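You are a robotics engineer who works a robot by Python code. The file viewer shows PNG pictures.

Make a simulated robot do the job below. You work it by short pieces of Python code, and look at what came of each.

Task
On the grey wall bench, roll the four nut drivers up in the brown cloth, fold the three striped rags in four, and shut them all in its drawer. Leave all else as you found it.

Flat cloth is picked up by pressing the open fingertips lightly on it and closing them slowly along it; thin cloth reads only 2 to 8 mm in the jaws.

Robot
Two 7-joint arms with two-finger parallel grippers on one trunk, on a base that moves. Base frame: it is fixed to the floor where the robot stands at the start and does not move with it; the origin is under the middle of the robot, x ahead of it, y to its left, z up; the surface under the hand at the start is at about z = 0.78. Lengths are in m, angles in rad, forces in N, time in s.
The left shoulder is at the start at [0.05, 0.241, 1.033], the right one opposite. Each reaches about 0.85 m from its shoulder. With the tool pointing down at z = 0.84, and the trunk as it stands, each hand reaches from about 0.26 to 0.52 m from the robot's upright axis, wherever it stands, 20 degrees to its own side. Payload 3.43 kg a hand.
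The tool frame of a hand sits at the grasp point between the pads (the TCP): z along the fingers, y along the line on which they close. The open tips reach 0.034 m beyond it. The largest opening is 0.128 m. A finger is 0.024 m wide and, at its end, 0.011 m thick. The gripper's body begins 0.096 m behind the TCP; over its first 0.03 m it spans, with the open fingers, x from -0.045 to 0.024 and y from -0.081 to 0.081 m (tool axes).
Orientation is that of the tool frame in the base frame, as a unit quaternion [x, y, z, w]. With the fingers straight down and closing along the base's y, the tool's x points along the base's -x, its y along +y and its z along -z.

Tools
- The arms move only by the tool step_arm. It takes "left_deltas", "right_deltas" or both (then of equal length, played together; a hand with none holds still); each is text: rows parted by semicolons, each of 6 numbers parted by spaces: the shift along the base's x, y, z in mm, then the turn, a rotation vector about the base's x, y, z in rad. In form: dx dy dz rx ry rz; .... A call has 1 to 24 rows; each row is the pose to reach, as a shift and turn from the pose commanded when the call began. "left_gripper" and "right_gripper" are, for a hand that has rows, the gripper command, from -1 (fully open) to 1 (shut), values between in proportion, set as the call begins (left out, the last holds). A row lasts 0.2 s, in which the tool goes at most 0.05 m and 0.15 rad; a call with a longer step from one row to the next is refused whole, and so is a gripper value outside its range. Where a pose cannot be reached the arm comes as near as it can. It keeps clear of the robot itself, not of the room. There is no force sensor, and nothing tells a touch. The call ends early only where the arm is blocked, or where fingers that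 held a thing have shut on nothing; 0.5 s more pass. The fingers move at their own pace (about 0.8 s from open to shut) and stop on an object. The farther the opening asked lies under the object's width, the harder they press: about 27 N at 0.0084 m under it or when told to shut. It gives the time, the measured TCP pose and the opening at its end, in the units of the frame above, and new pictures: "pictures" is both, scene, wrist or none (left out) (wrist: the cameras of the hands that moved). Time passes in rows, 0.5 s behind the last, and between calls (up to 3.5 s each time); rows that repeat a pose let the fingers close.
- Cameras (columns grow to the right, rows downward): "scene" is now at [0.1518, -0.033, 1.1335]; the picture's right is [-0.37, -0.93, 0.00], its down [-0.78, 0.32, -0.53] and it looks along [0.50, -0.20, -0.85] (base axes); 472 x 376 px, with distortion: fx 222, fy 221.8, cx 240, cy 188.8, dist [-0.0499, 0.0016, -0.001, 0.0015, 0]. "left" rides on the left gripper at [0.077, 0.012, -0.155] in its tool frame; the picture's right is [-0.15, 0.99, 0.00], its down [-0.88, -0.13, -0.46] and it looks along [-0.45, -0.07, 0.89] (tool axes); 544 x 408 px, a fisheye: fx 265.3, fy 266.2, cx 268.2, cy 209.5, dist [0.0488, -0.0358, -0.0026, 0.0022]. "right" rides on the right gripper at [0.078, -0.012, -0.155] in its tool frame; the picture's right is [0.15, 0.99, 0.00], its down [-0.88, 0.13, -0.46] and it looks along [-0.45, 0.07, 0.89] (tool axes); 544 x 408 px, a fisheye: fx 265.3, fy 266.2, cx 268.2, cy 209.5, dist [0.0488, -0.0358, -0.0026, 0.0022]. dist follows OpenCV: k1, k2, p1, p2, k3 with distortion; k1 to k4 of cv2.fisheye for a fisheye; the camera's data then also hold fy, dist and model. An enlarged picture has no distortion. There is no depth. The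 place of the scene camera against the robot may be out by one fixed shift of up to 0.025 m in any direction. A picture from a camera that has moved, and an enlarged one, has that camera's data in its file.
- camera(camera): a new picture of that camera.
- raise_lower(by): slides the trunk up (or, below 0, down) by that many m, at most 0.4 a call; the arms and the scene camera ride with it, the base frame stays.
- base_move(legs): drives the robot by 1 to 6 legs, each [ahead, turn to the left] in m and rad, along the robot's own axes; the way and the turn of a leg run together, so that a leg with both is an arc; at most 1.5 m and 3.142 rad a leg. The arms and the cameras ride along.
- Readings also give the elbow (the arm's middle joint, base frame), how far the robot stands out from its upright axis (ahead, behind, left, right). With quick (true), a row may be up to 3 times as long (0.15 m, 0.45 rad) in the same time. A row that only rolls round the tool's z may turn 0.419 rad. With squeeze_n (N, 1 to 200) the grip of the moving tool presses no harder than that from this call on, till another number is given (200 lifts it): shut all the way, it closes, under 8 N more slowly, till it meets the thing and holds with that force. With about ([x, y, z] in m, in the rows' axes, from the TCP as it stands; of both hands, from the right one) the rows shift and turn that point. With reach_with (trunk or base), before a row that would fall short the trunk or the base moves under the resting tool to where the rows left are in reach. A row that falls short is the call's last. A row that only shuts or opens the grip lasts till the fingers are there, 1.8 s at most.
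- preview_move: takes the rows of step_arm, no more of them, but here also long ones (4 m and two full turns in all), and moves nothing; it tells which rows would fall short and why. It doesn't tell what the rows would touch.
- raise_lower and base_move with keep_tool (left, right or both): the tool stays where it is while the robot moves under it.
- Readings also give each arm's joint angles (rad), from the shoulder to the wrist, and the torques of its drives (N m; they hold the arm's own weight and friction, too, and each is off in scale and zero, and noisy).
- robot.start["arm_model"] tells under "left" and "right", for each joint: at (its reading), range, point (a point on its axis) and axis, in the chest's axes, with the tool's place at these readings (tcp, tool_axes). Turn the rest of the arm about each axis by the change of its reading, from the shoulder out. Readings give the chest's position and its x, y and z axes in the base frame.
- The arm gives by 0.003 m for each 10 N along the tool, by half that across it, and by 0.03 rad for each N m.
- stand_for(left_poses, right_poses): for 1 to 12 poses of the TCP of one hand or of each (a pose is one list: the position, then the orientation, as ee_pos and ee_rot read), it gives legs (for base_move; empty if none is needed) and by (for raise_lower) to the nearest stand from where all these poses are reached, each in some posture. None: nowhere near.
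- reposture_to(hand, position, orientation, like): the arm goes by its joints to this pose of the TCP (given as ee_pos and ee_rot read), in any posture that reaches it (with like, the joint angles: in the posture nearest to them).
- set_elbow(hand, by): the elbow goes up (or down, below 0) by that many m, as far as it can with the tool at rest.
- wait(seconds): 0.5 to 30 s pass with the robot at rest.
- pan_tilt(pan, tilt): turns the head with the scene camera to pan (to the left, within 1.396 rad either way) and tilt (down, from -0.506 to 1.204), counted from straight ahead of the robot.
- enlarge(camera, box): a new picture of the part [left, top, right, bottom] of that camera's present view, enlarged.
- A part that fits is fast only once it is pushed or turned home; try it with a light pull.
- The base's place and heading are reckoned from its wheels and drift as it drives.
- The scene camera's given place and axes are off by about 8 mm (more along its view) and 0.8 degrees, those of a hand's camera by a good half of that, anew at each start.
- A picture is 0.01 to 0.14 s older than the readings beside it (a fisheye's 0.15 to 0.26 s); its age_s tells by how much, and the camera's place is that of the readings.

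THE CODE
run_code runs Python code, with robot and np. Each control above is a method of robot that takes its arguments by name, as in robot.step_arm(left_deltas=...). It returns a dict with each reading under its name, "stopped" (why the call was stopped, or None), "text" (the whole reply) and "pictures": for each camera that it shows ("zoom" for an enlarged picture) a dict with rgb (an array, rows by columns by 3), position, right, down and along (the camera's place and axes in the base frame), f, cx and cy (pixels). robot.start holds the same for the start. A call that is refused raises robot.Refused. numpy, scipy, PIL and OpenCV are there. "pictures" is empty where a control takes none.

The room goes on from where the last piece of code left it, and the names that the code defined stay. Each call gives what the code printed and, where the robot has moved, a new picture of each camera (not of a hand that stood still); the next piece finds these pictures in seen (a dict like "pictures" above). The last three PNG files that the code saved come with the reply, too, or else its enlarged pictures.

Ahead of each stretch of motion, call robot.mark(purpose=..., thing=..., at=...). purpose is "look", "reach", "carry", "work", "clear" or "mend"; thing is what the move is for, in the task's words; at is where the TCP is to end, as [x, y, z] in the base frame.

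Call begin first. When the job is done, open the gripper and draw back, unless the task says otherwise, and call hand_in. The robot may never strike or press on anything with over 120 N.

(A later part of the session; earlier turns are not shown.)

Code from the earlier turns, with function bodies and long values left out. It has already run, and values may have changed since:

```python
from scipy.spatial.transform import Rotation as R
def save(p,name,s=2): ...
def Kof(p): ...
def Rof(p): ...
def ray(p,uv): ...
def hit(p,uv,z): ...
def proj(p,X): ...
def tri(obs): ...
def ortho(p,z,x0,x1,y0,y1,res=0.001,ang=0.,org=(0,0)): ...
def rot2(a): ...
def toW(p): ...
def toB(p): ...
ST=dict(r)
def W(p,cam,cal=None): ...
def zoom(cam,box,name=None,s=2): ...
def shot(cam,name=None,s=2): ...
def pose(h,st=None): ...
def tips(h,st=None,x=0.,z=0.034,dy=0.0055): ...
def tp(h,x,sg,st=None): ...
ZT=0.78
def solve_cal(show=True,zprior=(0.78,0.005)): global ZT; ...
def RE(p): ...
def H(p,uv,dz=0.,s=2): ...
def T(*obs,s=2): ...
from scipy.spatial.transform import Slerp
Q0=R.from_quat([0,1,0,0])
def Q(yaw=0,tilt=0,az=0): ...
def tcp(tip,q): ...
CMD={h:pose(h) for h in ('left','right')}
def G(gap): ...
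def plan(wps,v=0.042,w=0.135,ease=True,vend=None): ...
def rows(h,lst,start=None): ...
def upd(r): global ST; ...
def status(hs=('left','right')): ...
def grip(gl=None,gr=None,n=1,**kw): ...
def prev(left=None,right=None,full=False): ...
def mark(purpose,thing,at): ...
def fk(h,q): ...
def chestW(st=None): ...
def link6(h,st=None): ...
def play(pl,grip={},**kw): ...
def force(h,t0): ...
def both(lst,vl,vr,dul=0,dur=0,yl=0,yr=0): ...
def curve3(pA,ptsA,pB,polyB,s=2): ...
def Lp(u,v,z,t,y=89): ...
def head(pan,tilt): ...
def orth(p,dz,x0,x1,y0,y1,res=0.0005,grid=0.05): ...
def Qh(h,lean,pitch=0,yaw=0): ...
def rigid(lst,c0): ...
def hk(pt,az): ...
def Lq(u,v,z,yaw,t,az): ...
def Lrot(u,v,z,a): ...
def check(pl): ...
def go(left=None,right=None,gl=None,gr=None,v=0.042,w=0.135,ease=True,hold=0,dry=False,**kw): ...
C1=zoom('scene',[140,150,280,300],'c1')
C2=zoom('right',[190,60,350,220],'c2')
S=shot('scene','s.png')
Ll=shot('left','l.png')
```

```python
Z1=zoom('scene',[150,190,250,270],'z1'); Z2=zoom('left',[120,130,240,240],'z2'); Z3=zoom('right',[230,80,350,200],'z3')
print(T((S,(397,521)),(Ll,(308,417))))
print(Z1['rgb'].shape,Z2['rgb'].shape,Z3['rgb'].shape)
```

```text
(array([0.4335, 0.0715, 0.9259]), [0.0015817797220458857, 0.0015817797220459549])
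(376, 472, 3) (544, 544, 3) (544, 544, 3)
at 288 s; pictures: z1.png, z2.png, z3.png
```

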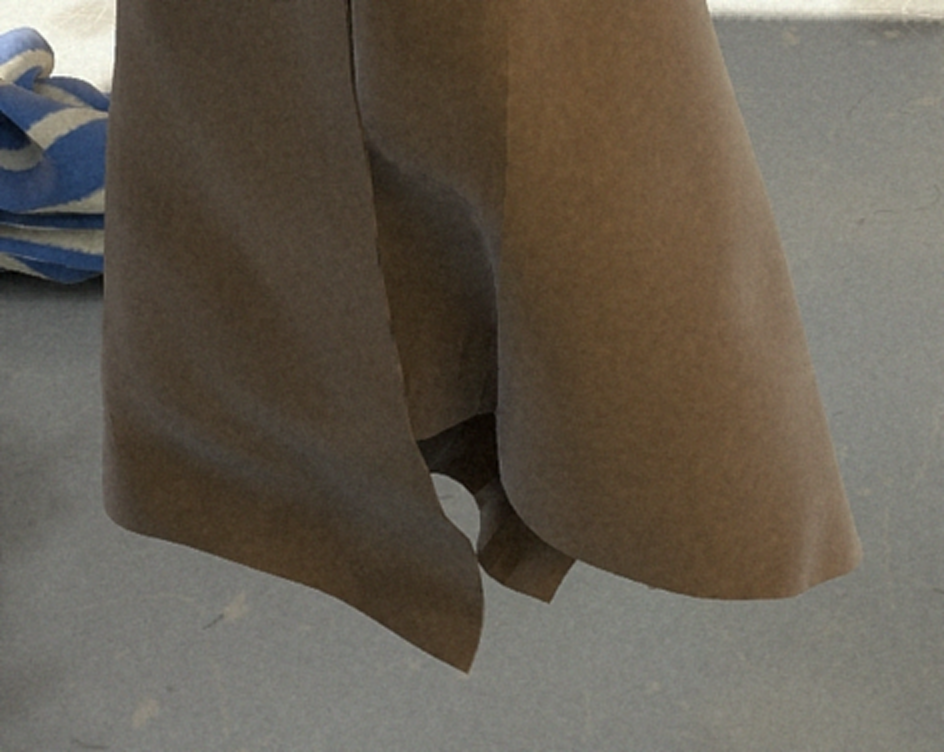

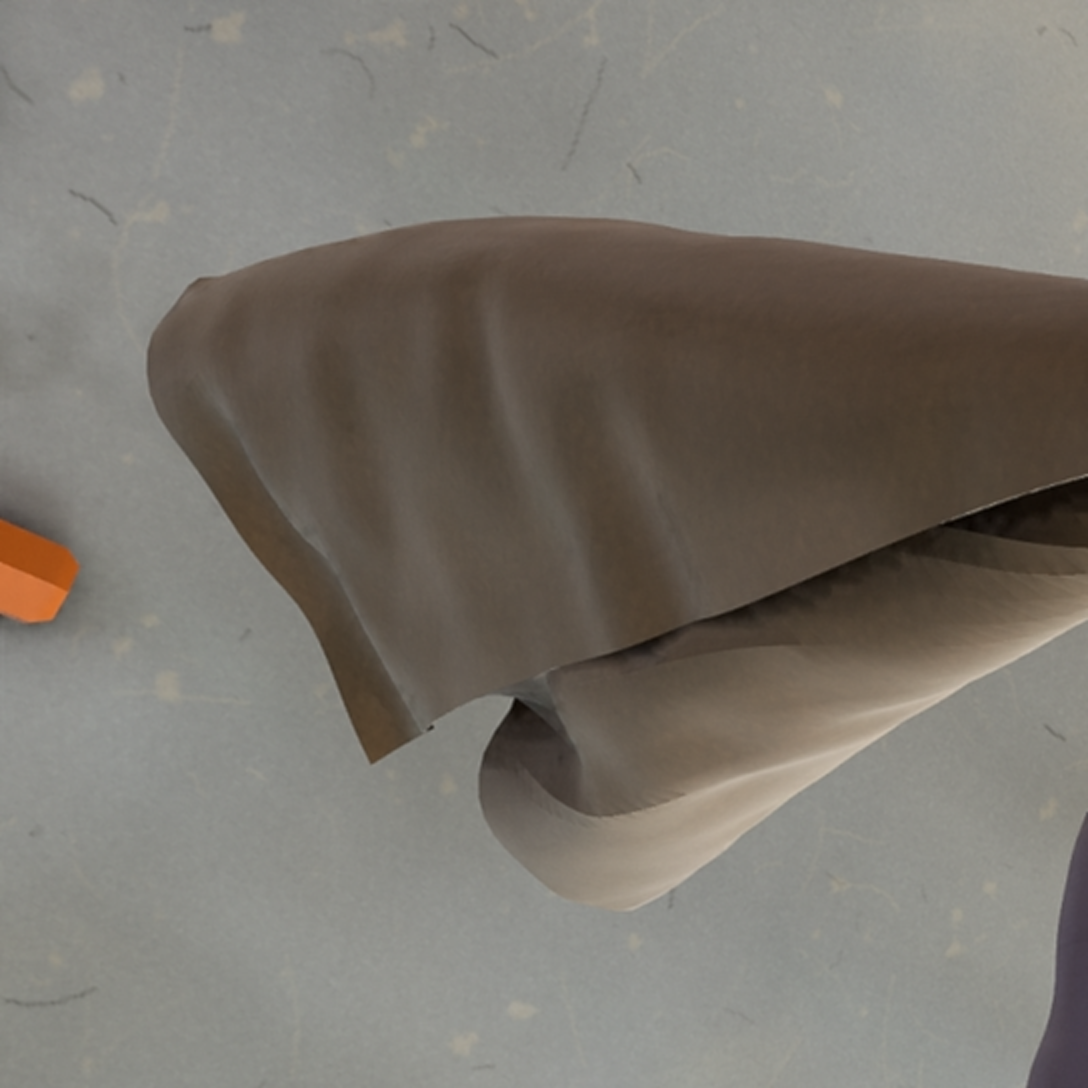

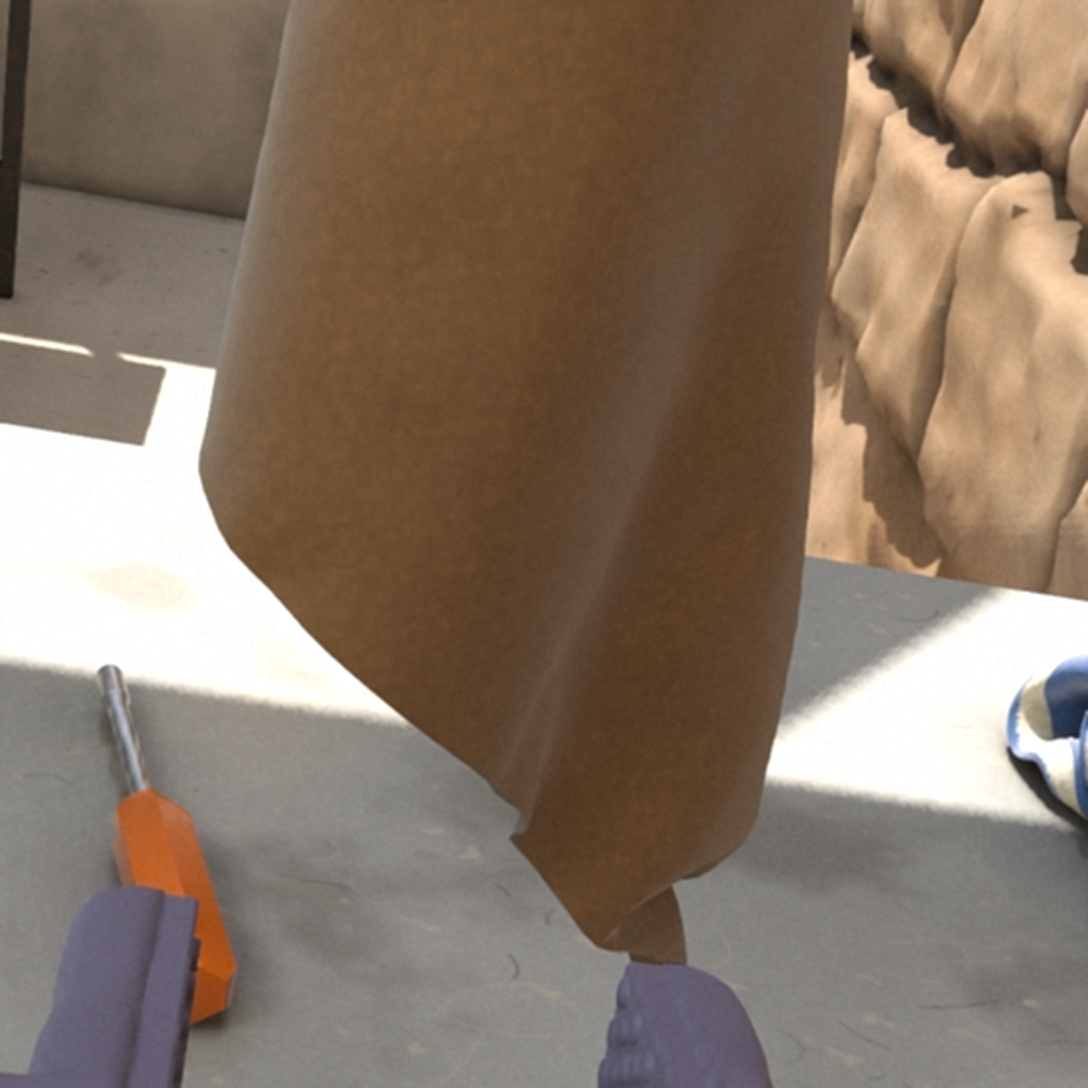

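```python
B,res=T((Z1,(469,673)),(Z2,(371,765)));print(B,res, proj(RE(Z3),B)*2)
def epi(p1,uv1,p2,zs,s=2):
    out=[]
    for z in zs:
        X=H(p1,uv1,z,s); out.append((round(z,3),np.round(X,3),np.round(np.array(proj(RE(p2),X))*2)))
    return out
for name,uv in (('hem1',(484,600)),('hem2',(418,445)),('hem3',(370,160)),('low',(335,597)),('left',(110,515)),('rl',(862,560)),('rl2',(520,520)),('rl3',(750,598))):
    print(name)
    for e in epi(Z1,uv,Z2,np.arange(0.13,0.25,0.015)): print('  ',e)
```

```text
[0.4319 0.0696 0.9237] [0.0013100411410215183, 0.0013100411410215038] [[204.9053 513.1765]]
hem1
   (np.float64(0.13), array([[0.463, 0.074, 0.909]]), array([[439., 628.]]))
   (np.float64(0.145), array([[0.449, 0.07 , 0.924]]), array([[433., 696.]]))
   (np.float64(0.16), array([[0.435, 0.065, 0.939]]), array([[428., 769.]]))
   (np.float64(0.175), array([[0.42 , 0.061, 0.954]]), array([[422., 848.]]))
   (np.float64(0.19), array([[0.406, 0.056, 0.969]]), array([[415., 933.]]))
   (np.float64(0.205), array([[0.392, 0.052, 0.984]]), array([[ 408., 1025.]]))
   (np.float64(0.22), array([[0.377, 0.048, 0.999]]), array([[ 400., 1125.]]))
   (np.float64(0.235), array([[0.363, 0.043, 1.014]]), array([[ 392., 1234.]]))
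hem2
   (np.float64(0.13), array([[0.504, 0.096, 0.909]]), array([[473., 411.]]))
   (np.float64(0.145), array([[0.487, 0.09 , 0.924]]), array([[467., 482.]]))
   (np.float64(0.16), array([[0.471, 0.084, 0.939]]), array([[461., 559.]]))
   (np.float64(0.175), array([[0.454, 0.079, 0.954]]), array([[454., 643.]]))
   (np.float64(0.19), array([[0.438, 0.073, 0.969]]), array([[447., 732.]]))
   (np.float64(0.205), array([[0.421, 0.068, 0.984]]), array([[439., 830.]]))
   (np.float64(0.22), array([[0.405, 0.062, 0.999]]), array([[430., 936.]]))
   (np.float64(0.235), array([[0.388, 0.057, 1.014]]), array([[ 421., 1051.]]))
hem3
   (np.float64(0.13), array([[0.603, 0.131, 0.909]]), array([[625., -45.]]))
   (np.float64(0.145), array([[0.582, 0.124, 0.924]]), array([[616.,  33.]]))
   (np.float64(0.16), array([[0.56 , 0.116, 0.939]]), array([[607., 117.]]))
   (np.float64(0.175), array([[0.538, 0.109, 0.954]]), array([[597., 207.]]))
   (np.float64(0.19), array([[0.516, 0.101, 0.969]]), array([[587., 305.]]))
   (np.float64(0.205), array([[0.494, 0.094, 0.984]]), array([[575., 411.]]))
   (np.float64(0.22), array([[0.472, 0.086, 0.999]]), array([[562., 526.]]))
   (np.float64(0.235), array([[0.45 , 0.079, 1.014]]), array([[548., 653.]]))
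low
   (np.float64(0.13), array([[0.463, 0.101, 0.909]]), array([[322., 544.]]))
   (np.float64(0.145), array([[0.449, 0.095, 0.924]]), array([[319., 616.]]))
   (np.float64(0.16), array([[0.434, 0.09 , 0.939]]), array([[316., 693.]]))
   (np.float64(0.175), array([[0.42 , 0.084, 0.954]]), array([[312., 776.]]))
   (np.float64(0.19), array([[0.406, 0.078, 0.969]]), array([[308., 866.]]))
   (np.float64(0.205), array([[0.391, 0.072, 0.984]]), array([[304., 962.]]))
   (np.float64(0.22), array([[0.377, 0.066, 0.999]]), array([[ 300., 1068.]]))
   (np.float64(0.235), array([[0.363, 0.06 , 1.014]]), array([[ 295., 1182.]]))
left
   (np.float64(0.13), array([[0.482, 0.15 , 0.909]]), array([[164., 301.]]))
   (np.float64(0.145), array([[0.466, 0.142, 0.924]]), array([[164., 382.]]))
   (np.float64(0.16), array([[0.451, 0.133, 0.939]]), array([[164., 468.]]))
   (np.float64(0.175), array([[0.436, 0.125, 0.954]]), array([[164., 561.]]))
   (np.float64(0.19), array([[0.42 , 0.116, 0.969]]), array([[165., 660.]]))
   (np.float64(0.205), array([[0.405, 0.108, 0.984]]), array([[165., 768.]]))
   (np.float64(0.22), array([[0.39 , 0.099, 0.999]]), array([[165., 884.]]))
   (np.float64(0.235), array([[0.374, 0.091, 1.014]]), array([[ 166., 1010.]]))
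rl
   (np.float64(0.13), array([[0.476, 0.006, 0.909]]), array([[729., 773.]]))
   (np.float64(0.145), array([[0.461, 0.005, 0.924]]), array([[719., 833.]]))
   (np.float64(0.16), array([[0.446, 0.004, 0.939]]), array([[708., 897.]]))
   (np.float64(0.175), array([[0.431, 0.003, 0.954]]), array([[696., 967.]]))
   (np.float64(0.19), array([[0.416, 0.003, 0.969]]), array([[ 684., 1042.]]))
   (np.float64(0.205), array([[0.401, 0.002, 0.984]]), array([[ 670., 1124.]]))
   (np.float64(0.22), array([[0.386, 0.001, 0.999]]), array([[ 654., 1214.]]))
   (np.float64(0.235), array([[0.371, 0.001, 1.014]]), array([[ 638., 1312.]]))
rl2
   (np.float64(0.13), array([[0.484, 0.071, 0.909]]), array([[510., 560.]]))
   (np.float64(0.145), array([[0.468, 0.067, 0.924]]), array([[504., 628.]]))
   (np.float64(0.16), array([[0.453, 0.063, 0.939]]), array([[497., 701.]]))
   (np.float64(0.175), array([[0.438, 0.058, 0.954]]), array([[489., 780.]]))
   (np.float64(0.19), array([[0.422, 0.054, 0.969]]), array([[481., 865.]]))
   (np.float64(0.205), array([[0.407, 0.05 , 0.984]]), array([[472., 957.]]))
   (np.float64(0.22), array([[0.391, 0.046, 0.999]]), array([[ 463., 1058.]]))
   (np.float64(0.235), array([[0.376, 0.042, 1.014]]), array([[ 452., 1168.]]))
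rl3
   (np.float64(0.13), array([[0.466, 0.026, 0.909]]), array([[632., 757.]]))
   (np.float64(0.145), array([[0.452, 0.024, 0.924]]), array([[623., 819.]]))
   (np.float64(0.16), array([[0.437, 0.022, 0.939]]), array([[614., 886.]]))
   (np.float64(0.175), array([[0.423, 0.02 , 0.954]]), array([[604., 958.]]))
   (np.float64(0.19), array([[0.408, 0.018, 0.969]]), array([[ 593., 1035.]]))
   (np.float64(0.205), array([[0.394, 0.017, 0.984]]), array([[ 581., 1120.]]))
   (np.float64(0.22), array([[0.379, 0.015, 0.999]]), array([[ 569., 1212.]]))
   (np.float64(0.235), array([[0.365, 0.013, 1.014]]), array([[ 555., 1313.]]))
at 288 s; pictures: none, as the robot has not moved
```

```python
Z4=zoom('scene',[140,30,220,110],'z1'); Z5=zoom('left',[225,125,315,205],'z2')
print(CMD['left'][1].as_matrix()); print(CMD['right'][1].as_matrix())
print(ST['left_elbow'] if 'left_elbow' in ST else [k for k in ST])
```

```text
[[ 0.4768  0.5533  0.683 ]
 [ 0.8451 -0.5023 -0.183 ]
 [ 0.2418  0.6645 -0.7071]]
[[-0.      1.      0.    ]
 [ 0.1736 -0.      0.9848]
 [ 0.9848  0.     -0.1736]]
[0.619, 0.45, 1.227]
at 288 s; pictures: z1.png, z2.png
```

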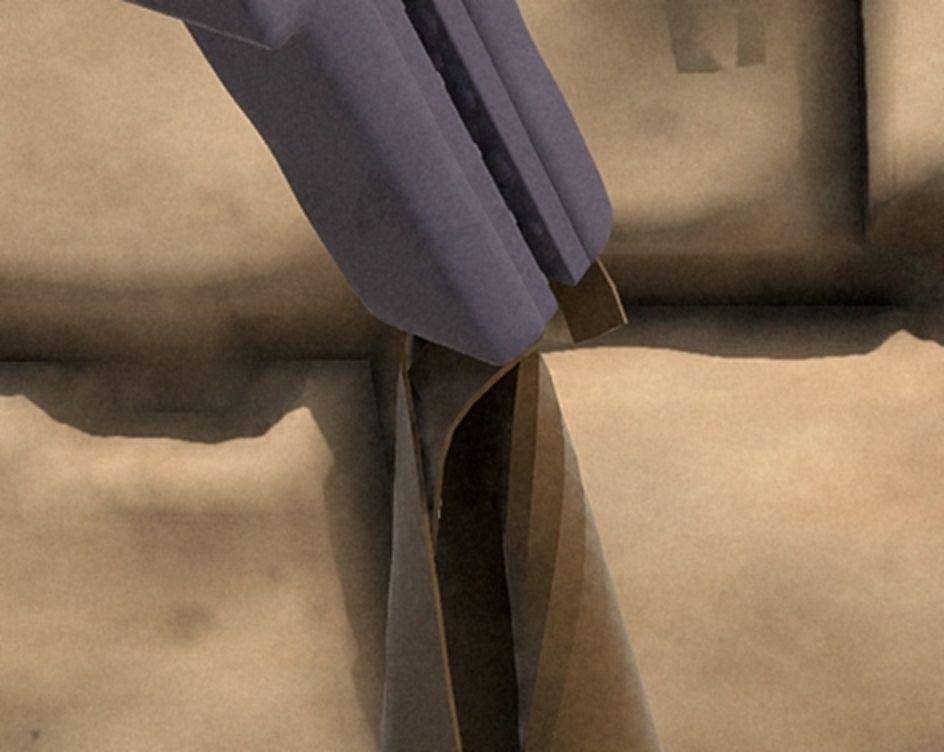

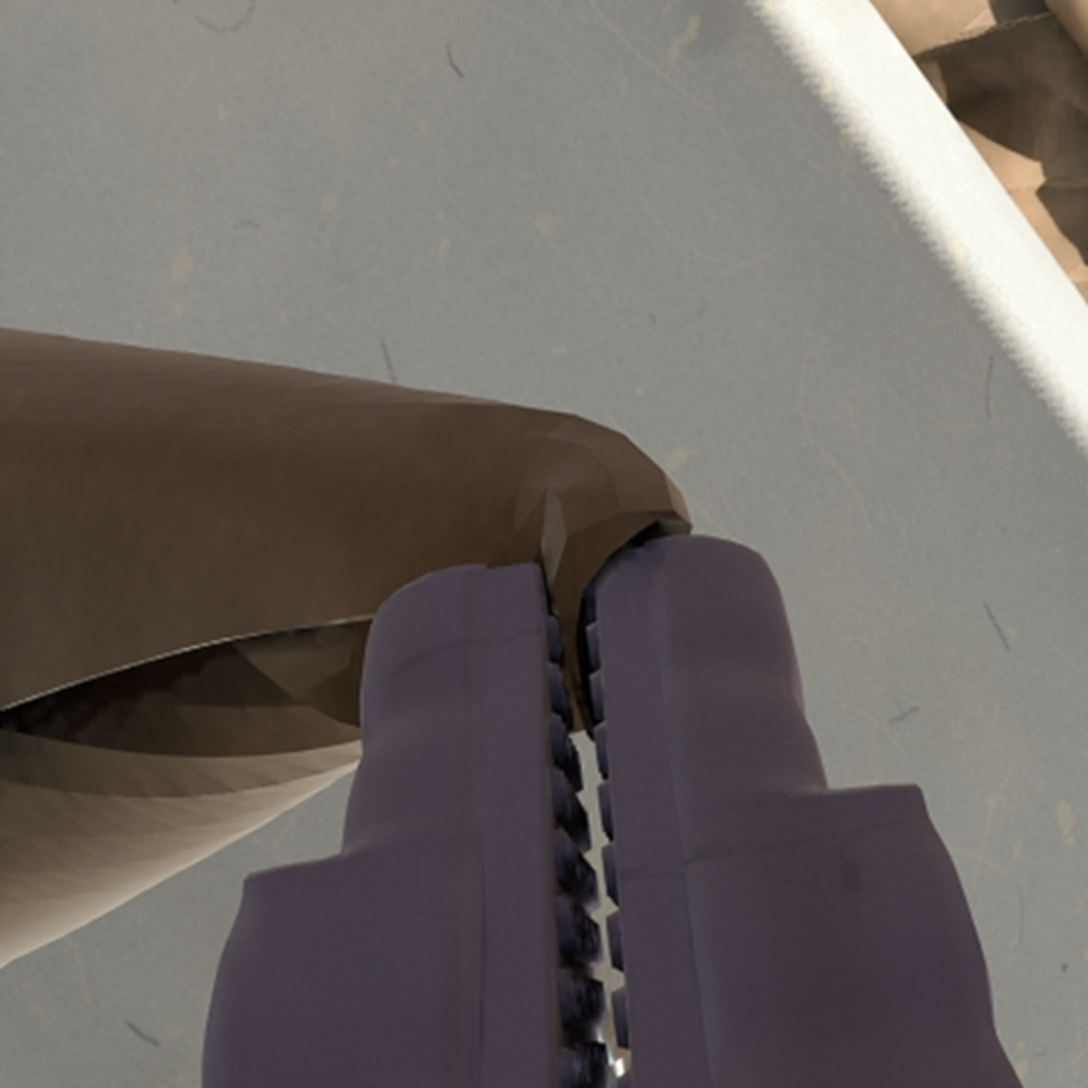

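```python
az=62
qB=Q(az-180,103,az); print(qB.as_matrix())
tipB=np.array([0.446,0.089,0.934]); zB=qB.apply([0,0,1])
pre=tipB-zB*0.075+np.array([0,0,-0.006])
print(ST['right_elbow'], toW(ST['right_elbow']))
go(right=[(tcp(pre,qB),qB),(tcp(tipB,qB),qB)],dry=True)
# later poses
def spread(v0,z):
    ql=Q(265,25,-20); qr=Q(-170,35,90)
    return (tcp([0.622,v0,ZT+z],ql),ql),(tcp([0.305,v0,ZT+z],qr),qr)
for v0,z in((0.12,0.31),(0.0,0.15),(-0.14,0.012)):
    a,b=spread(v0,z); prev(left=[a],right=[b])
```

```text
[[-0.1056  0.8829  0.4574]
 [-0.1986 -0.4695  0.8603]
 [ 0.9744  0.      0.225 ]]
[0.212, -0.341, 1.032] [ 0.187  -0.5184  1.032 ]
8 rows: every row is in reach
every row is in reach
every row is in reach
every row is in reach
at 288 s; pictures: scene
```

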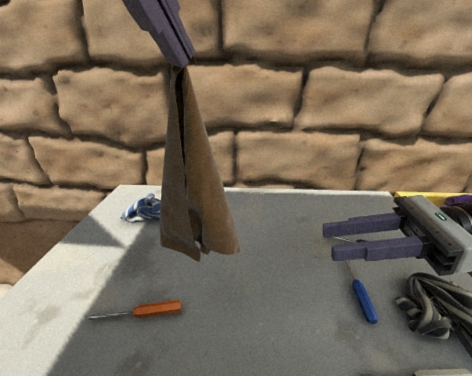

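```python
mark('reach','free corner of the brown cloth',tcp(tipB,qB))
qv=Q(az+10-180,96,az+10)
go(right=[(tcp([0.41,-0.05,0.914],qv),qv),(tcp(pre+zB*0.02,qB),qB)],gr=0.04)
status(['right'])
Rr=shot('right','r'); S=shot('scene','s'); Z3=zoom('right',[200,90,350,240],'z3')
```

```text
right pos [0.4048 0.0117 0.9074] err mm [-0.4 -0.7 -0.6] rot err 0.007 gap 0.0396 q [0.356, 0.784, -0.901, 2.215, 0.649, 0.073, -3.032]
t 289.6 chest z 1.0325
at 290 s; pictures: scene, right, r.png, s.png, z3.png
```

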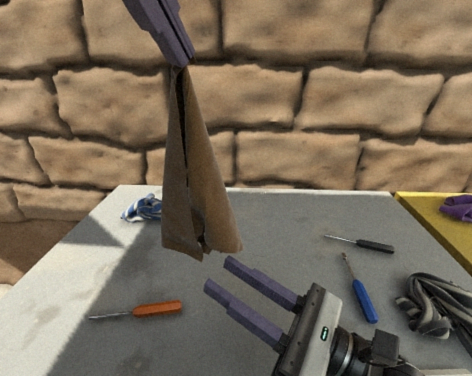

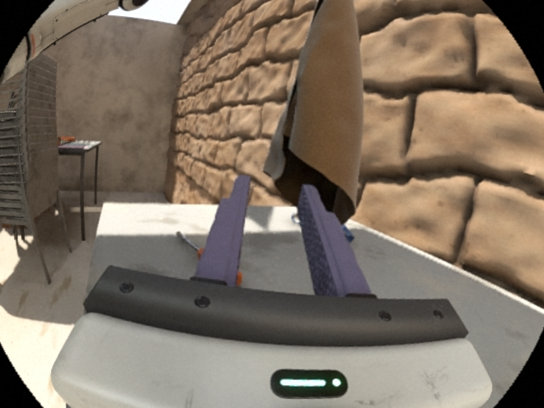

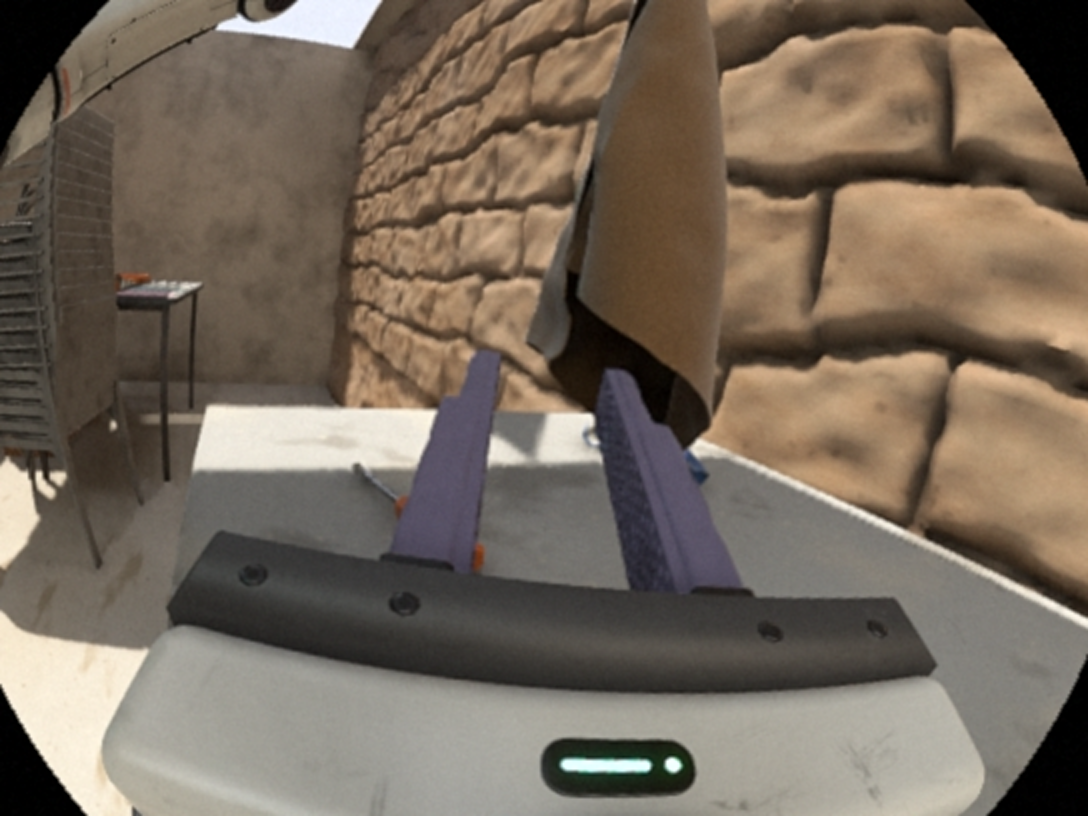

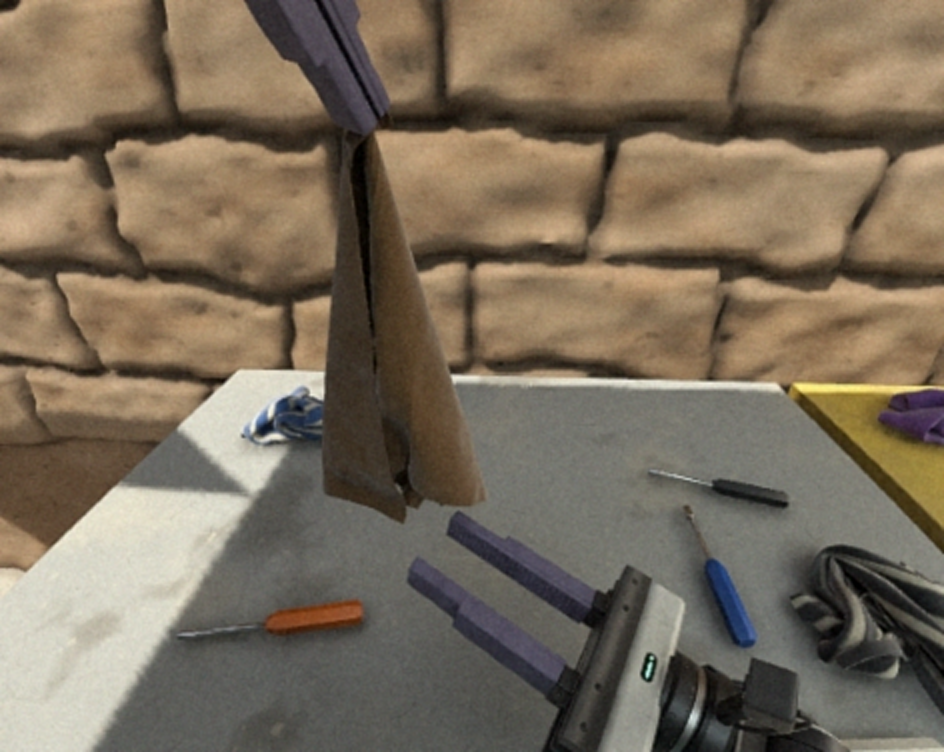

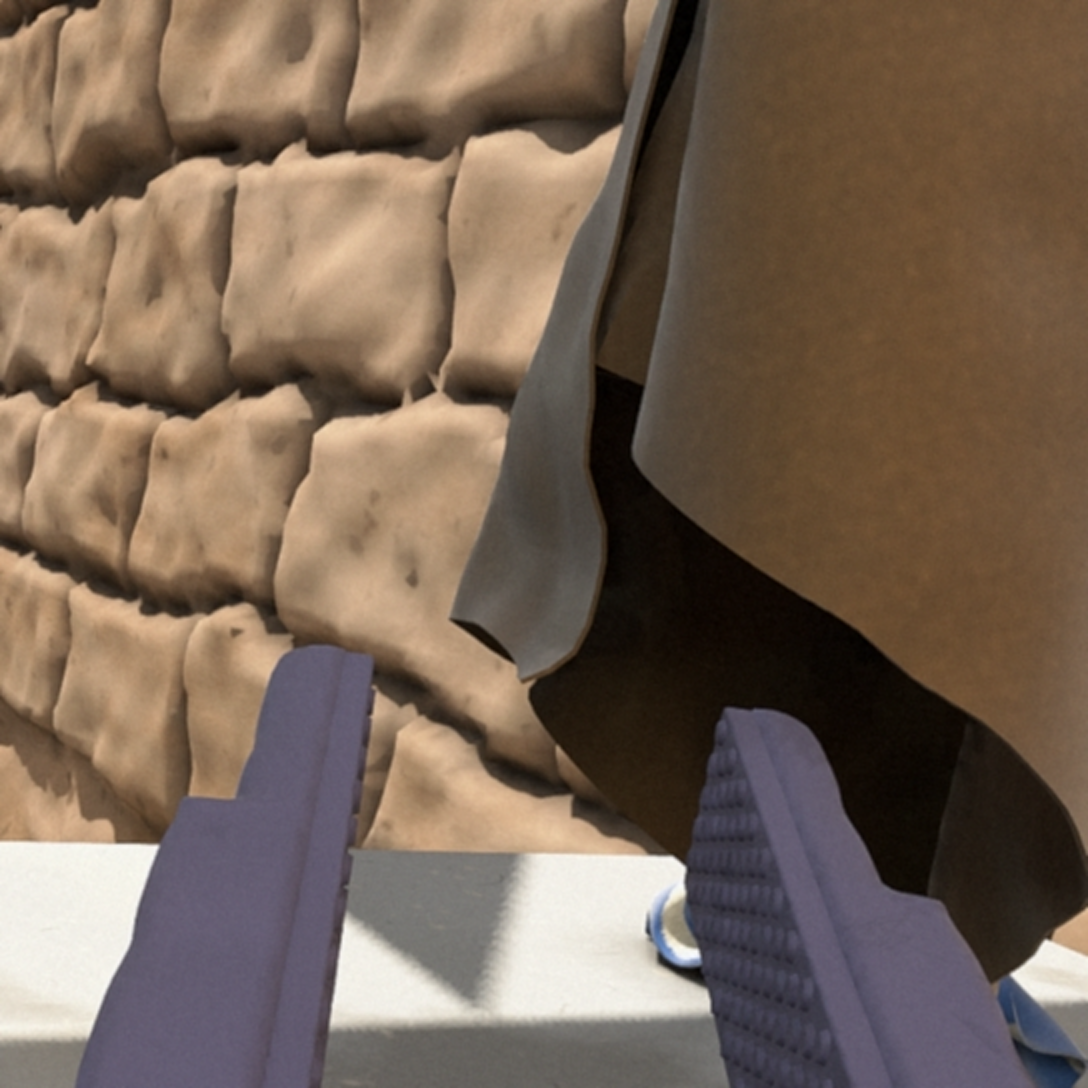

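```python
Z1=zoom('scene',[150,200,250,280],'z1'); Z3=zoom('right',[200,90,350,240],'z3')
print([ (j['range']) for j in robot.start['arm_model']['right']['joints']] if 'joints' in robot.start['arm_model']['right'] else robot.start['arm_model']['right'])
```

```text
{'at': [1.83975, 0.66305, -1.53432, 1.86541, -1.3069, 1.70047, -1.91864], 'range': [[-1.15192, 2.96706], [-0.40143, 2.56563], [-2.56563, 2.56563], [0.03491, 2.51327], [-2.86234, 2.86234], [-2.00713, 2.00713], [-3.00197, 3.00197]], 'point': [[0.05, -0.1768, 0.0], [0.05, -0.2412, 0.0], [0.1207, -0.2984, 0.0195], [0.2972, -0.4162, 0.0689], [0.3475, -0.3339, 0.0865], [0.4164, -0.1437, 0.1128], [0.4164, -0.1437, 0.0578]], 'axis': [[0.0, -1.0, 0.0], [0.2657, 0.0, -0.9641], [0.7598, -0.6155, 0.2094], [-0.2872, -0.0287, 0.9574], [0.3375, 0.9324, 0.1292], [-0.9403, 0.3403, 0.0005], [-0.0006, 0.0, -1.0]], 'slides': [False, False, False, False, False, False, False], 'tcp': [0.4163, -0.1437, -0.1232], 'tool_axes': [[-1.0, -0.0006, 0.0006], [-0.0006, 1.0, 0.0], [-0.0006, 0.0, -1.0]]}
at 290 s; pictures: z1.png, z3.png
```

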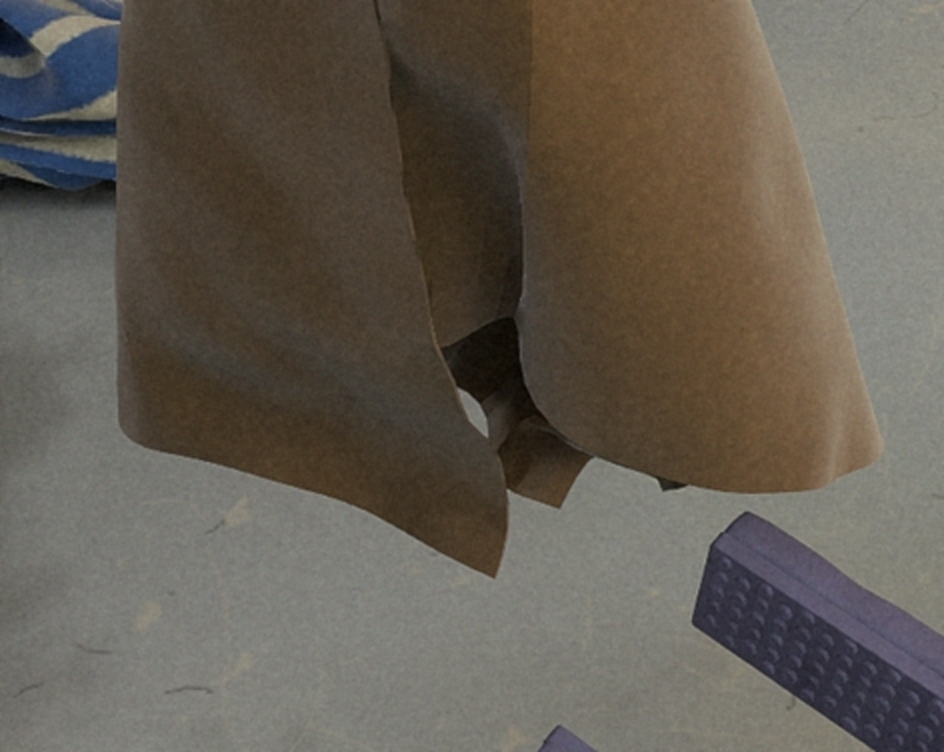

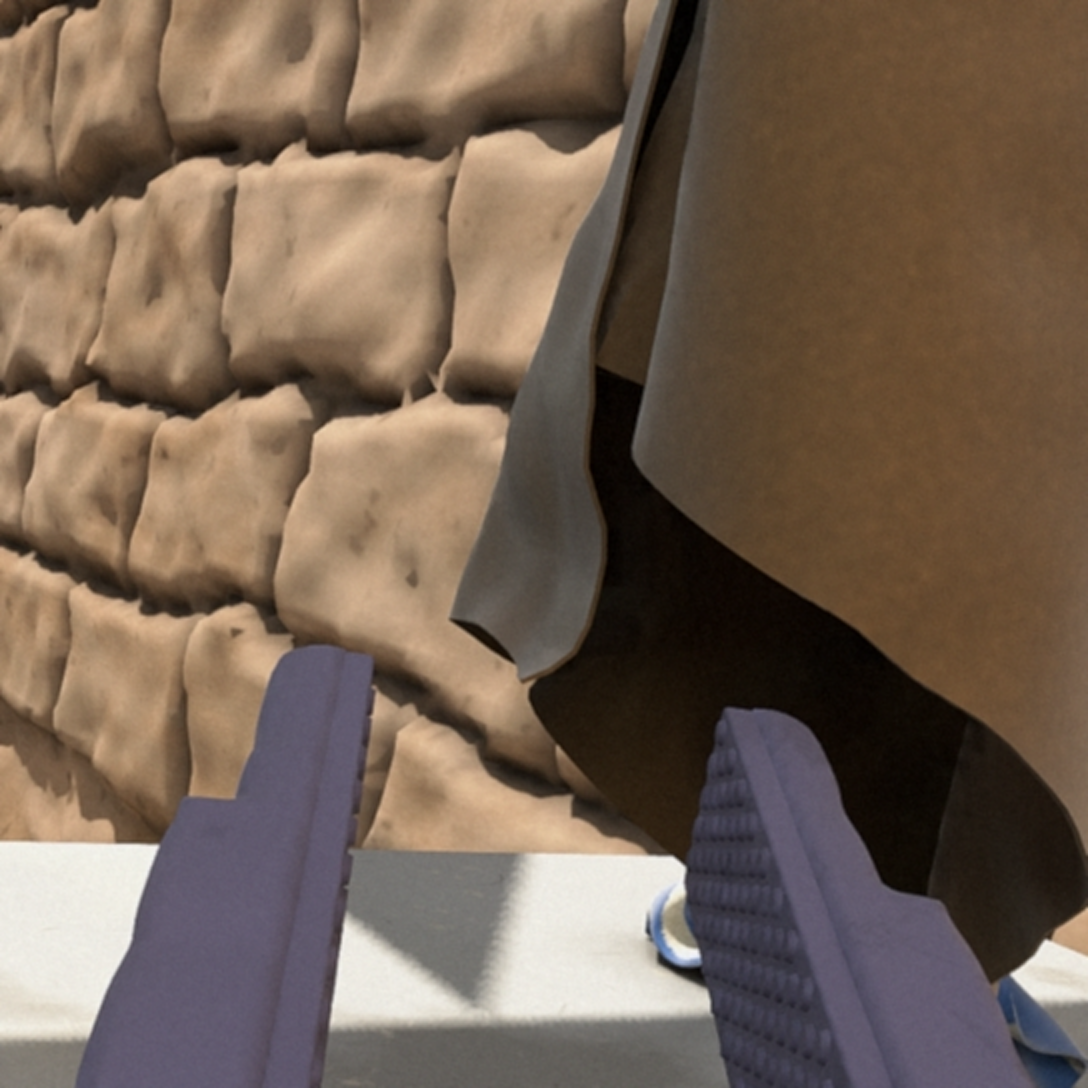

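```python
B,res=T((Z1,(495,577)),(Z3,(523,681)));print(B,res)
print(T((Z1,(507,495)),(Z3,(603,560))))
print(T((Z1,(545,415)),(Z3,(638,465))))
print(T((Z1,(880,455)),(Z3,(965,715))))
tipB=B+np.array([0.013,0.020,0.0095]); print(tipB)
def spread(v0,z,tl=25,tr=35):
    ql=Q(265,tl,-20); qr=Q(-170,tr,90)
    return (tcp([0.612,v0,ZT+z],ql),ql),(tcp([0.305,v0,ZT+z],qr),qr)
a,b=spread(0.12,0.31)
q1=Q(-130,75,70)
r=prev(right=[(tcp(tipB,qB),qB),(tcp([0.36,0.08,ZT+0.2],q1),q1),b])
```

```text
[0.4333 0.0645 0.9233] [0.00021491977482611738, 0.00021491977482589463]
(array([0.4384, 0.0611, 0.9394]), [0.0017096076375226227, 0.0017096076375226312])
(array([0.4396, 0.0552, 0.9533]), [0.0006849075453751427, 0.0006849075453750151])
(array([0.4515, 0.0023, 0.9335]), [0.0021274581887755933, 0.002127458188775774])
[0.4463 0.0845 0.9328]
every row is in reach
at 290 s; pictures: scene
```

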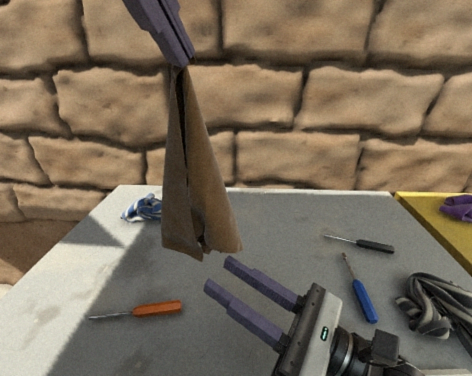

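```python
tipB=np.array([0.4455,0.0845,0.9328])
go(right=[(tcp(tipB,qB),qB)],v=0.025)
grip(gr=0.0,squeeze_n=200)
status()
Z1=zoom('scene',[150,200,250,280],'z1'); Z3=zoom('right',[200,90,350,240],'z3')
```

```text
left pos [0.4463 0.0762 1.2232] err mm [-0.4 -0.   0.6] rot err 0.007 gap 0.0018 q [2.3, 0.475, -1.222, 1.634, -1.51, 1.742, 2.203]
right pos [0.4297 0.055  0.9251] err mm [-0.2 -0.2 -0.1] rot err 0.007 gap 0.0018 q [0.457, 0.604, -0.916, 2.136, 0.414, -0.056, -2.806]
t 291.6 chest z 1.0324
at 292 s; pictures: scene, right, z1.png, z3.png
```

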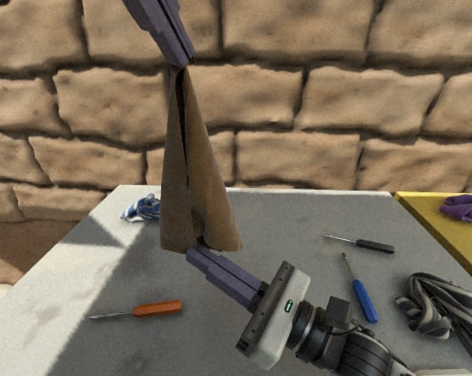

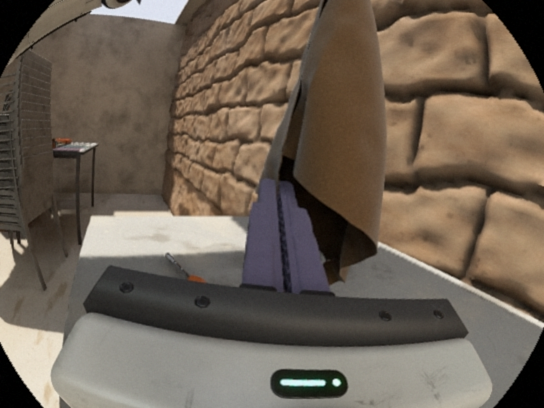

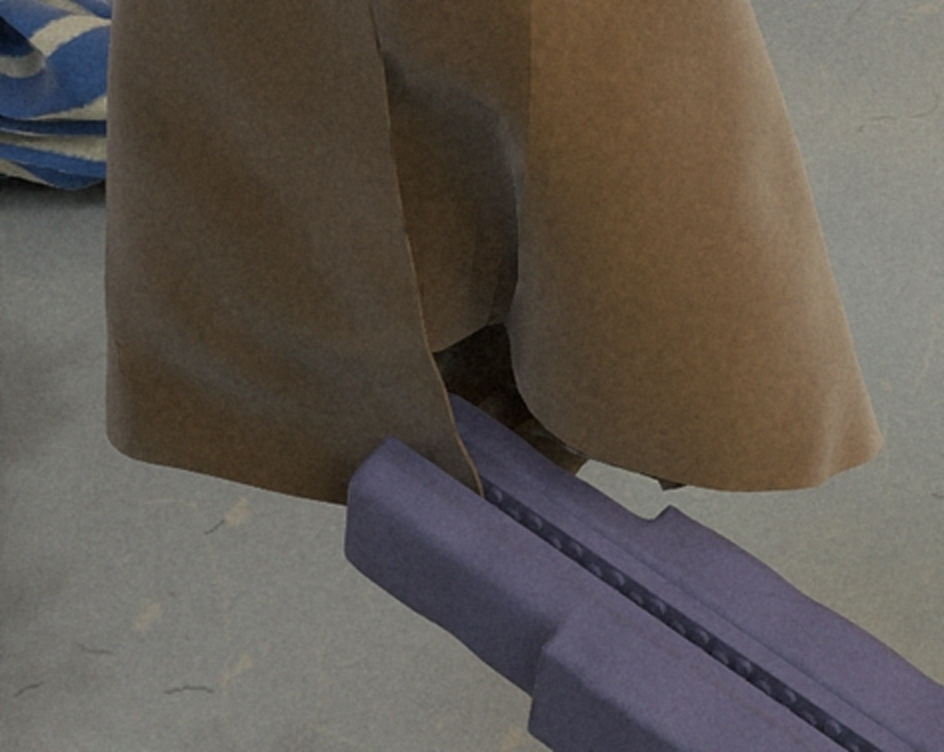

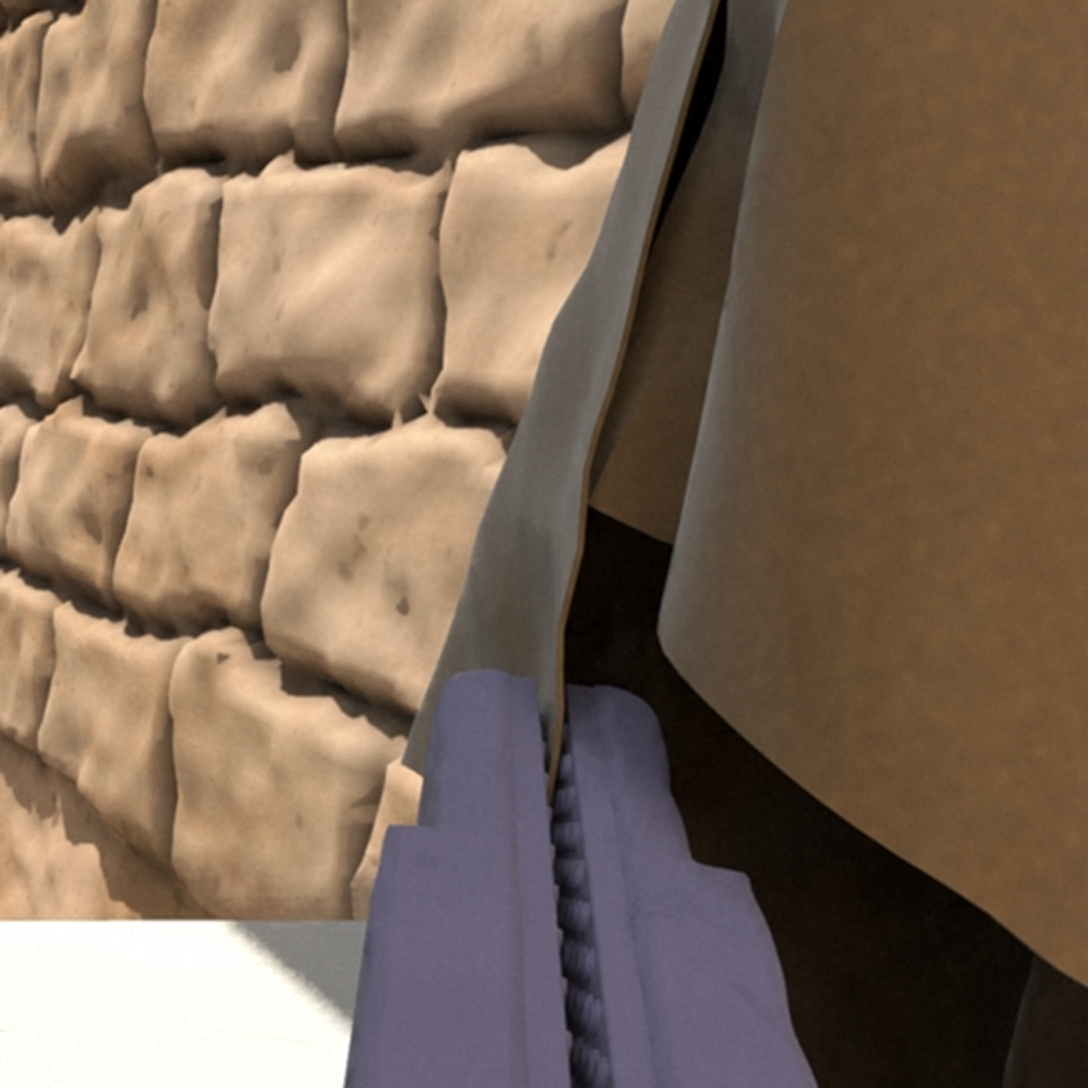

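```python
def tip(h,cmd=True):
    p,q=CMD[h] if cmd else pose(h); return p+q.apply([0,0,0.034])
A0,B0=tip('left'),tip('right'); print(A0,B0,np.linalg.norm(A0-B0))
qlE=Q(265,20,-20); qrE=Q(-170,25,90)
sl=Slerp([0,1],R.concatenate([CMD['left'][1],qlE])); sr=Slerp([0,1],R.concatenate([CMD['right'][1],qrE]))
c0=(A0+B0)/2; c1=np.array([0.441,0.115,ZT+0.315]); d0=(A0-B0)/np.linalg.norm(A0-B0); d1=np.array([1.,0,0])
Lw=[];Rw=[]
for f in (0.2,0.4,0.6,0.8,1.0):
    om=np.arccos(d0@d1); d=(np.sin((1-f)*om)*d0+np.sin(f*om)*d1)/np.sin(om)
    c=c0+(c1-c0)*f+np.array([0,0,0.045*np.sin(np.pi*f)])
    Ld=0.267+0.005*f
    Lw.append((tcp(c+d*Ld/2,sl(f)),sl(f))); Rw.append((tcp(c-d*Ld/2,sr(f)),sr(f)))
go(left=Lw,right=Rw,dry=True)
mark('carry','brown cloth, spread between the hands',Rw[-1][0])
go(left=Lw,right=Rw,v=0.035,w=0.12)
status()
S=shot('scene','s');Rr=shot('right','r');Ll=shot('left','l')
```

```text
[0.47   0.07   1.1986] [0.4455 0.0845 0.9328] 0.2672989937532881
14 rows: right hand would fall short: row 4, 5, 6, 7 (row 4: joint 4 at its end (1 is at the shoulder); short by 0.008 m and 0.035 rad; another posture of the arm reaches the last pose; with reach_with the robot looks for a place from which the rows are in reach)
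right hand would fall short: row 5, 6, 7, 8 (row 5: joint 4 at its end (1 is at the shoulder); short by 0.019 m and 0.087 rad; another posture of the arm reaches the last pose; with reach_with the robot looks for a place from which the rows are in reach)
Traceback (most recent call last):
  File "code90", line 15, in <module>
    go(left=Lw,right=Rw,v=0.035,w=0.12)
    ~~^^^^^^^^^^^^^^^^^^^^^^^^^^^^^^^^^
  File "code77", line 12, in go
    if 'every row is in reach' not in t: print(t);raise RuntimeError('not in reach, nothing moved')
                                                  ^^^^^^^^^^^^^^^^^^^^^^^^^^^^^^^^^^^^^^^^^^^^^^^^^
RuntimeError: not in reach, nothing moved
at 293 s; pictures: scene
```

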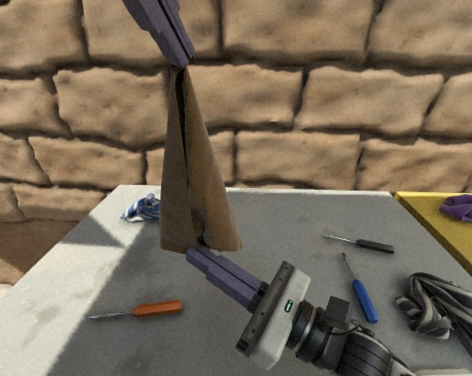

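```python
def mk(c1,qlE,qrE,bump=(0.03,0,0.04)):
    sl=Slerp([0,1],R.concatenate([CMD['left'][1],qlE])); sr=Slerp([0,1],R.concatenate([CMD['right'][1],qrE]))
    Lw=[];Rw=[]
    for f in (0.2,0.4,0.6,0.8,1.0):
        om=np.arccos(d0@d1); d=(np.sin((1-f)*om)*d0+np.sin(f*om)*d1)/np.sin(om)
        c=c0+(c1-c0)*f+np.array(bump)*np.sin(np.pi*f)
        Ld=0.267+0.005*f
        Lw.append((tcp(c+d*Ld/2,sl(f)),sl(f))); Rw.append((tcp(c-d*Ld/2,sr(f)),sr(f)))
    return Lw,Rw
for cu,tl,tr,b in ((0.48,35,40,0.04),(0.47,35,45,0.05),(0.5,40,40,0.04)):
    Lw,Rw=mk(np.array([cu,0.125,ZT+0.31]),Q(265,tl,-20),Q(-170,tr,90),(b,0.02,0.04))
    go(left=Lw,right=Rw,dry=True)
```

```text
14 rows: every row is in reach
13 rows: every row is in reach
14 rows: every row is in reach
at 293 s; pictures: scene
```

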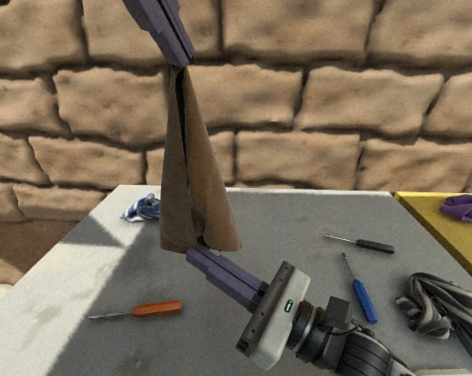

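```python
Lw,Rw=mk(np.array([0.465,0.125,ZT+0.31]),Q(265,32,-20),Q(-170,42,90),(0.05,0.02,0.04))
mark('carry','brown cloth, spread between the hands',Rw[-1][0])
go(left=Lw,right=Rw,v=0.038,w=0.125)
status()
S=shot('scene','s');Rr=shot('right','r');Ll=shot('left','l')
```

```text
NOTE ['stopped in row 5 (right hand): the arm was blocked; the commanded pose is now the measured one']
STOPPED stopped in row 5 (right hand): the arm was blocked; the commanded pose is now the measured one
left pos [0.5194 0.0982 1.2431] err mm [-64.6 -33.  125.7] rot err 0.462 gap 0.0018 q [2.272, 0.398, -1.269, 1.286, -1.557, 1.724, 2.035]
right pos [0.4189 0.0757 0.9697] err mm [  89.9  -26.6 -144.1] rot err 1.289 gap 0.0018 q [0.67, 0.518, -0.887, 2.321, 0.473, -0.658, -2.443]
t 294.0 chest z 1.0321
Traceback (most recent call last):
  File "code92", line 3, in <module>
    go(left=Lw,right=Rw,v=0.038,w=0.125)
    ~~^^^^^^^^^^^^^^^^^^^^^^^^^^^^^^^^^^
  File "code77", line 14, in go
    return play(pl,{h:g for h,g in(('left',gl),('right',gr)) if g is not None},**kw)
  File "code15", line 15, in play
    raise RuntimeError('stopped')
RuntimeError: stopped
at 294 s; pictures: scene, right, left
```

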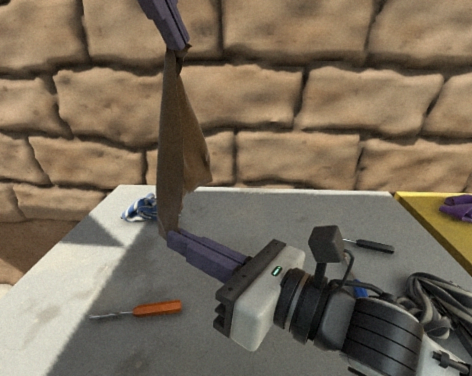

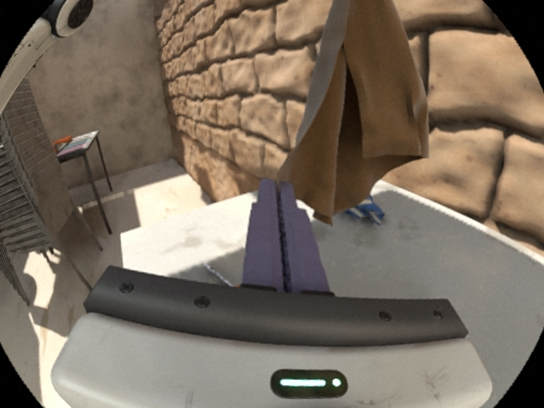

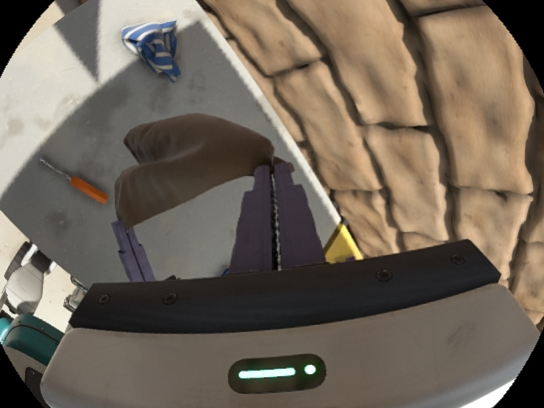

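```python
print(ST['text'])
print('elbow',toW(ST['right_elbow']))
print(tip('left'),tip('right'),np.linalg.norm(tip('left')-tip('right')))
pl=None
S=shot('scene','s');Ll=shot('left','l')
```

```text
t: 294.0
left_ee_pos: [0.757, 0.0991, 1.2431]
left_ee_rot: [0.881, 0.311, 0.195, 0.298]
left_finger_gap: 0.0018
left_joint angles: [2.272, 0.398, -1.269, 1.286, -1.557, 1.724, 2.035]
left_joint torques: [11.04, -0.1, 4.07, -2.26, -0.63, -0.6, 0.06]
left_elbow: [0.623, 0.424, 1.226]
right_ee_pos: [0.6556, 0.1172, 0.9697]
right_ee_rot: [0.699, 0.146, 0.634, -0.297]
right_finger_gap: 0.0018
right_joint angles: [0.67, 0.518, -0.887, 2.321, 0.473, -0.658, -2.443]
right_joint torques: [11.41, -1.36, 4.59, 2.76, -0.21, 1.03, -0.14]
right_elbow: [0.308, -0.23, 0.823]
left joints allow a turn about the tool's z of: [4.887, -0.873]
right joints allow a turn about the tool's z of: [2.094, -2.793]
trunk travel left (down, up): [-0.204, 0.198]
robot x, y, heading: [0.2403, 0.2093, -0.397]
stands out: [0.55, 0.28, 0.42, 0.45]
chest position: [0.2402, 0.2117, 1.0321]
chest axes: [[0.9224, -0.3863, 0.0008], [0.3863, 0.9224, -0.0002], [-0.0006, 0.0005, 1.0]]
head pan, tilt: [0.051, 0.501]
stopped in row 5 (right hand): the arm was blocked; the commanded pose is now the measured one
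elbow [ 0.2326 -0.3789  0.823 ]
[0.5413 0.0925 1.2177] [0.4361 0.105  0.969 ] 0.2703366351658199
at 298 s; pictures: s.png, l.png
```

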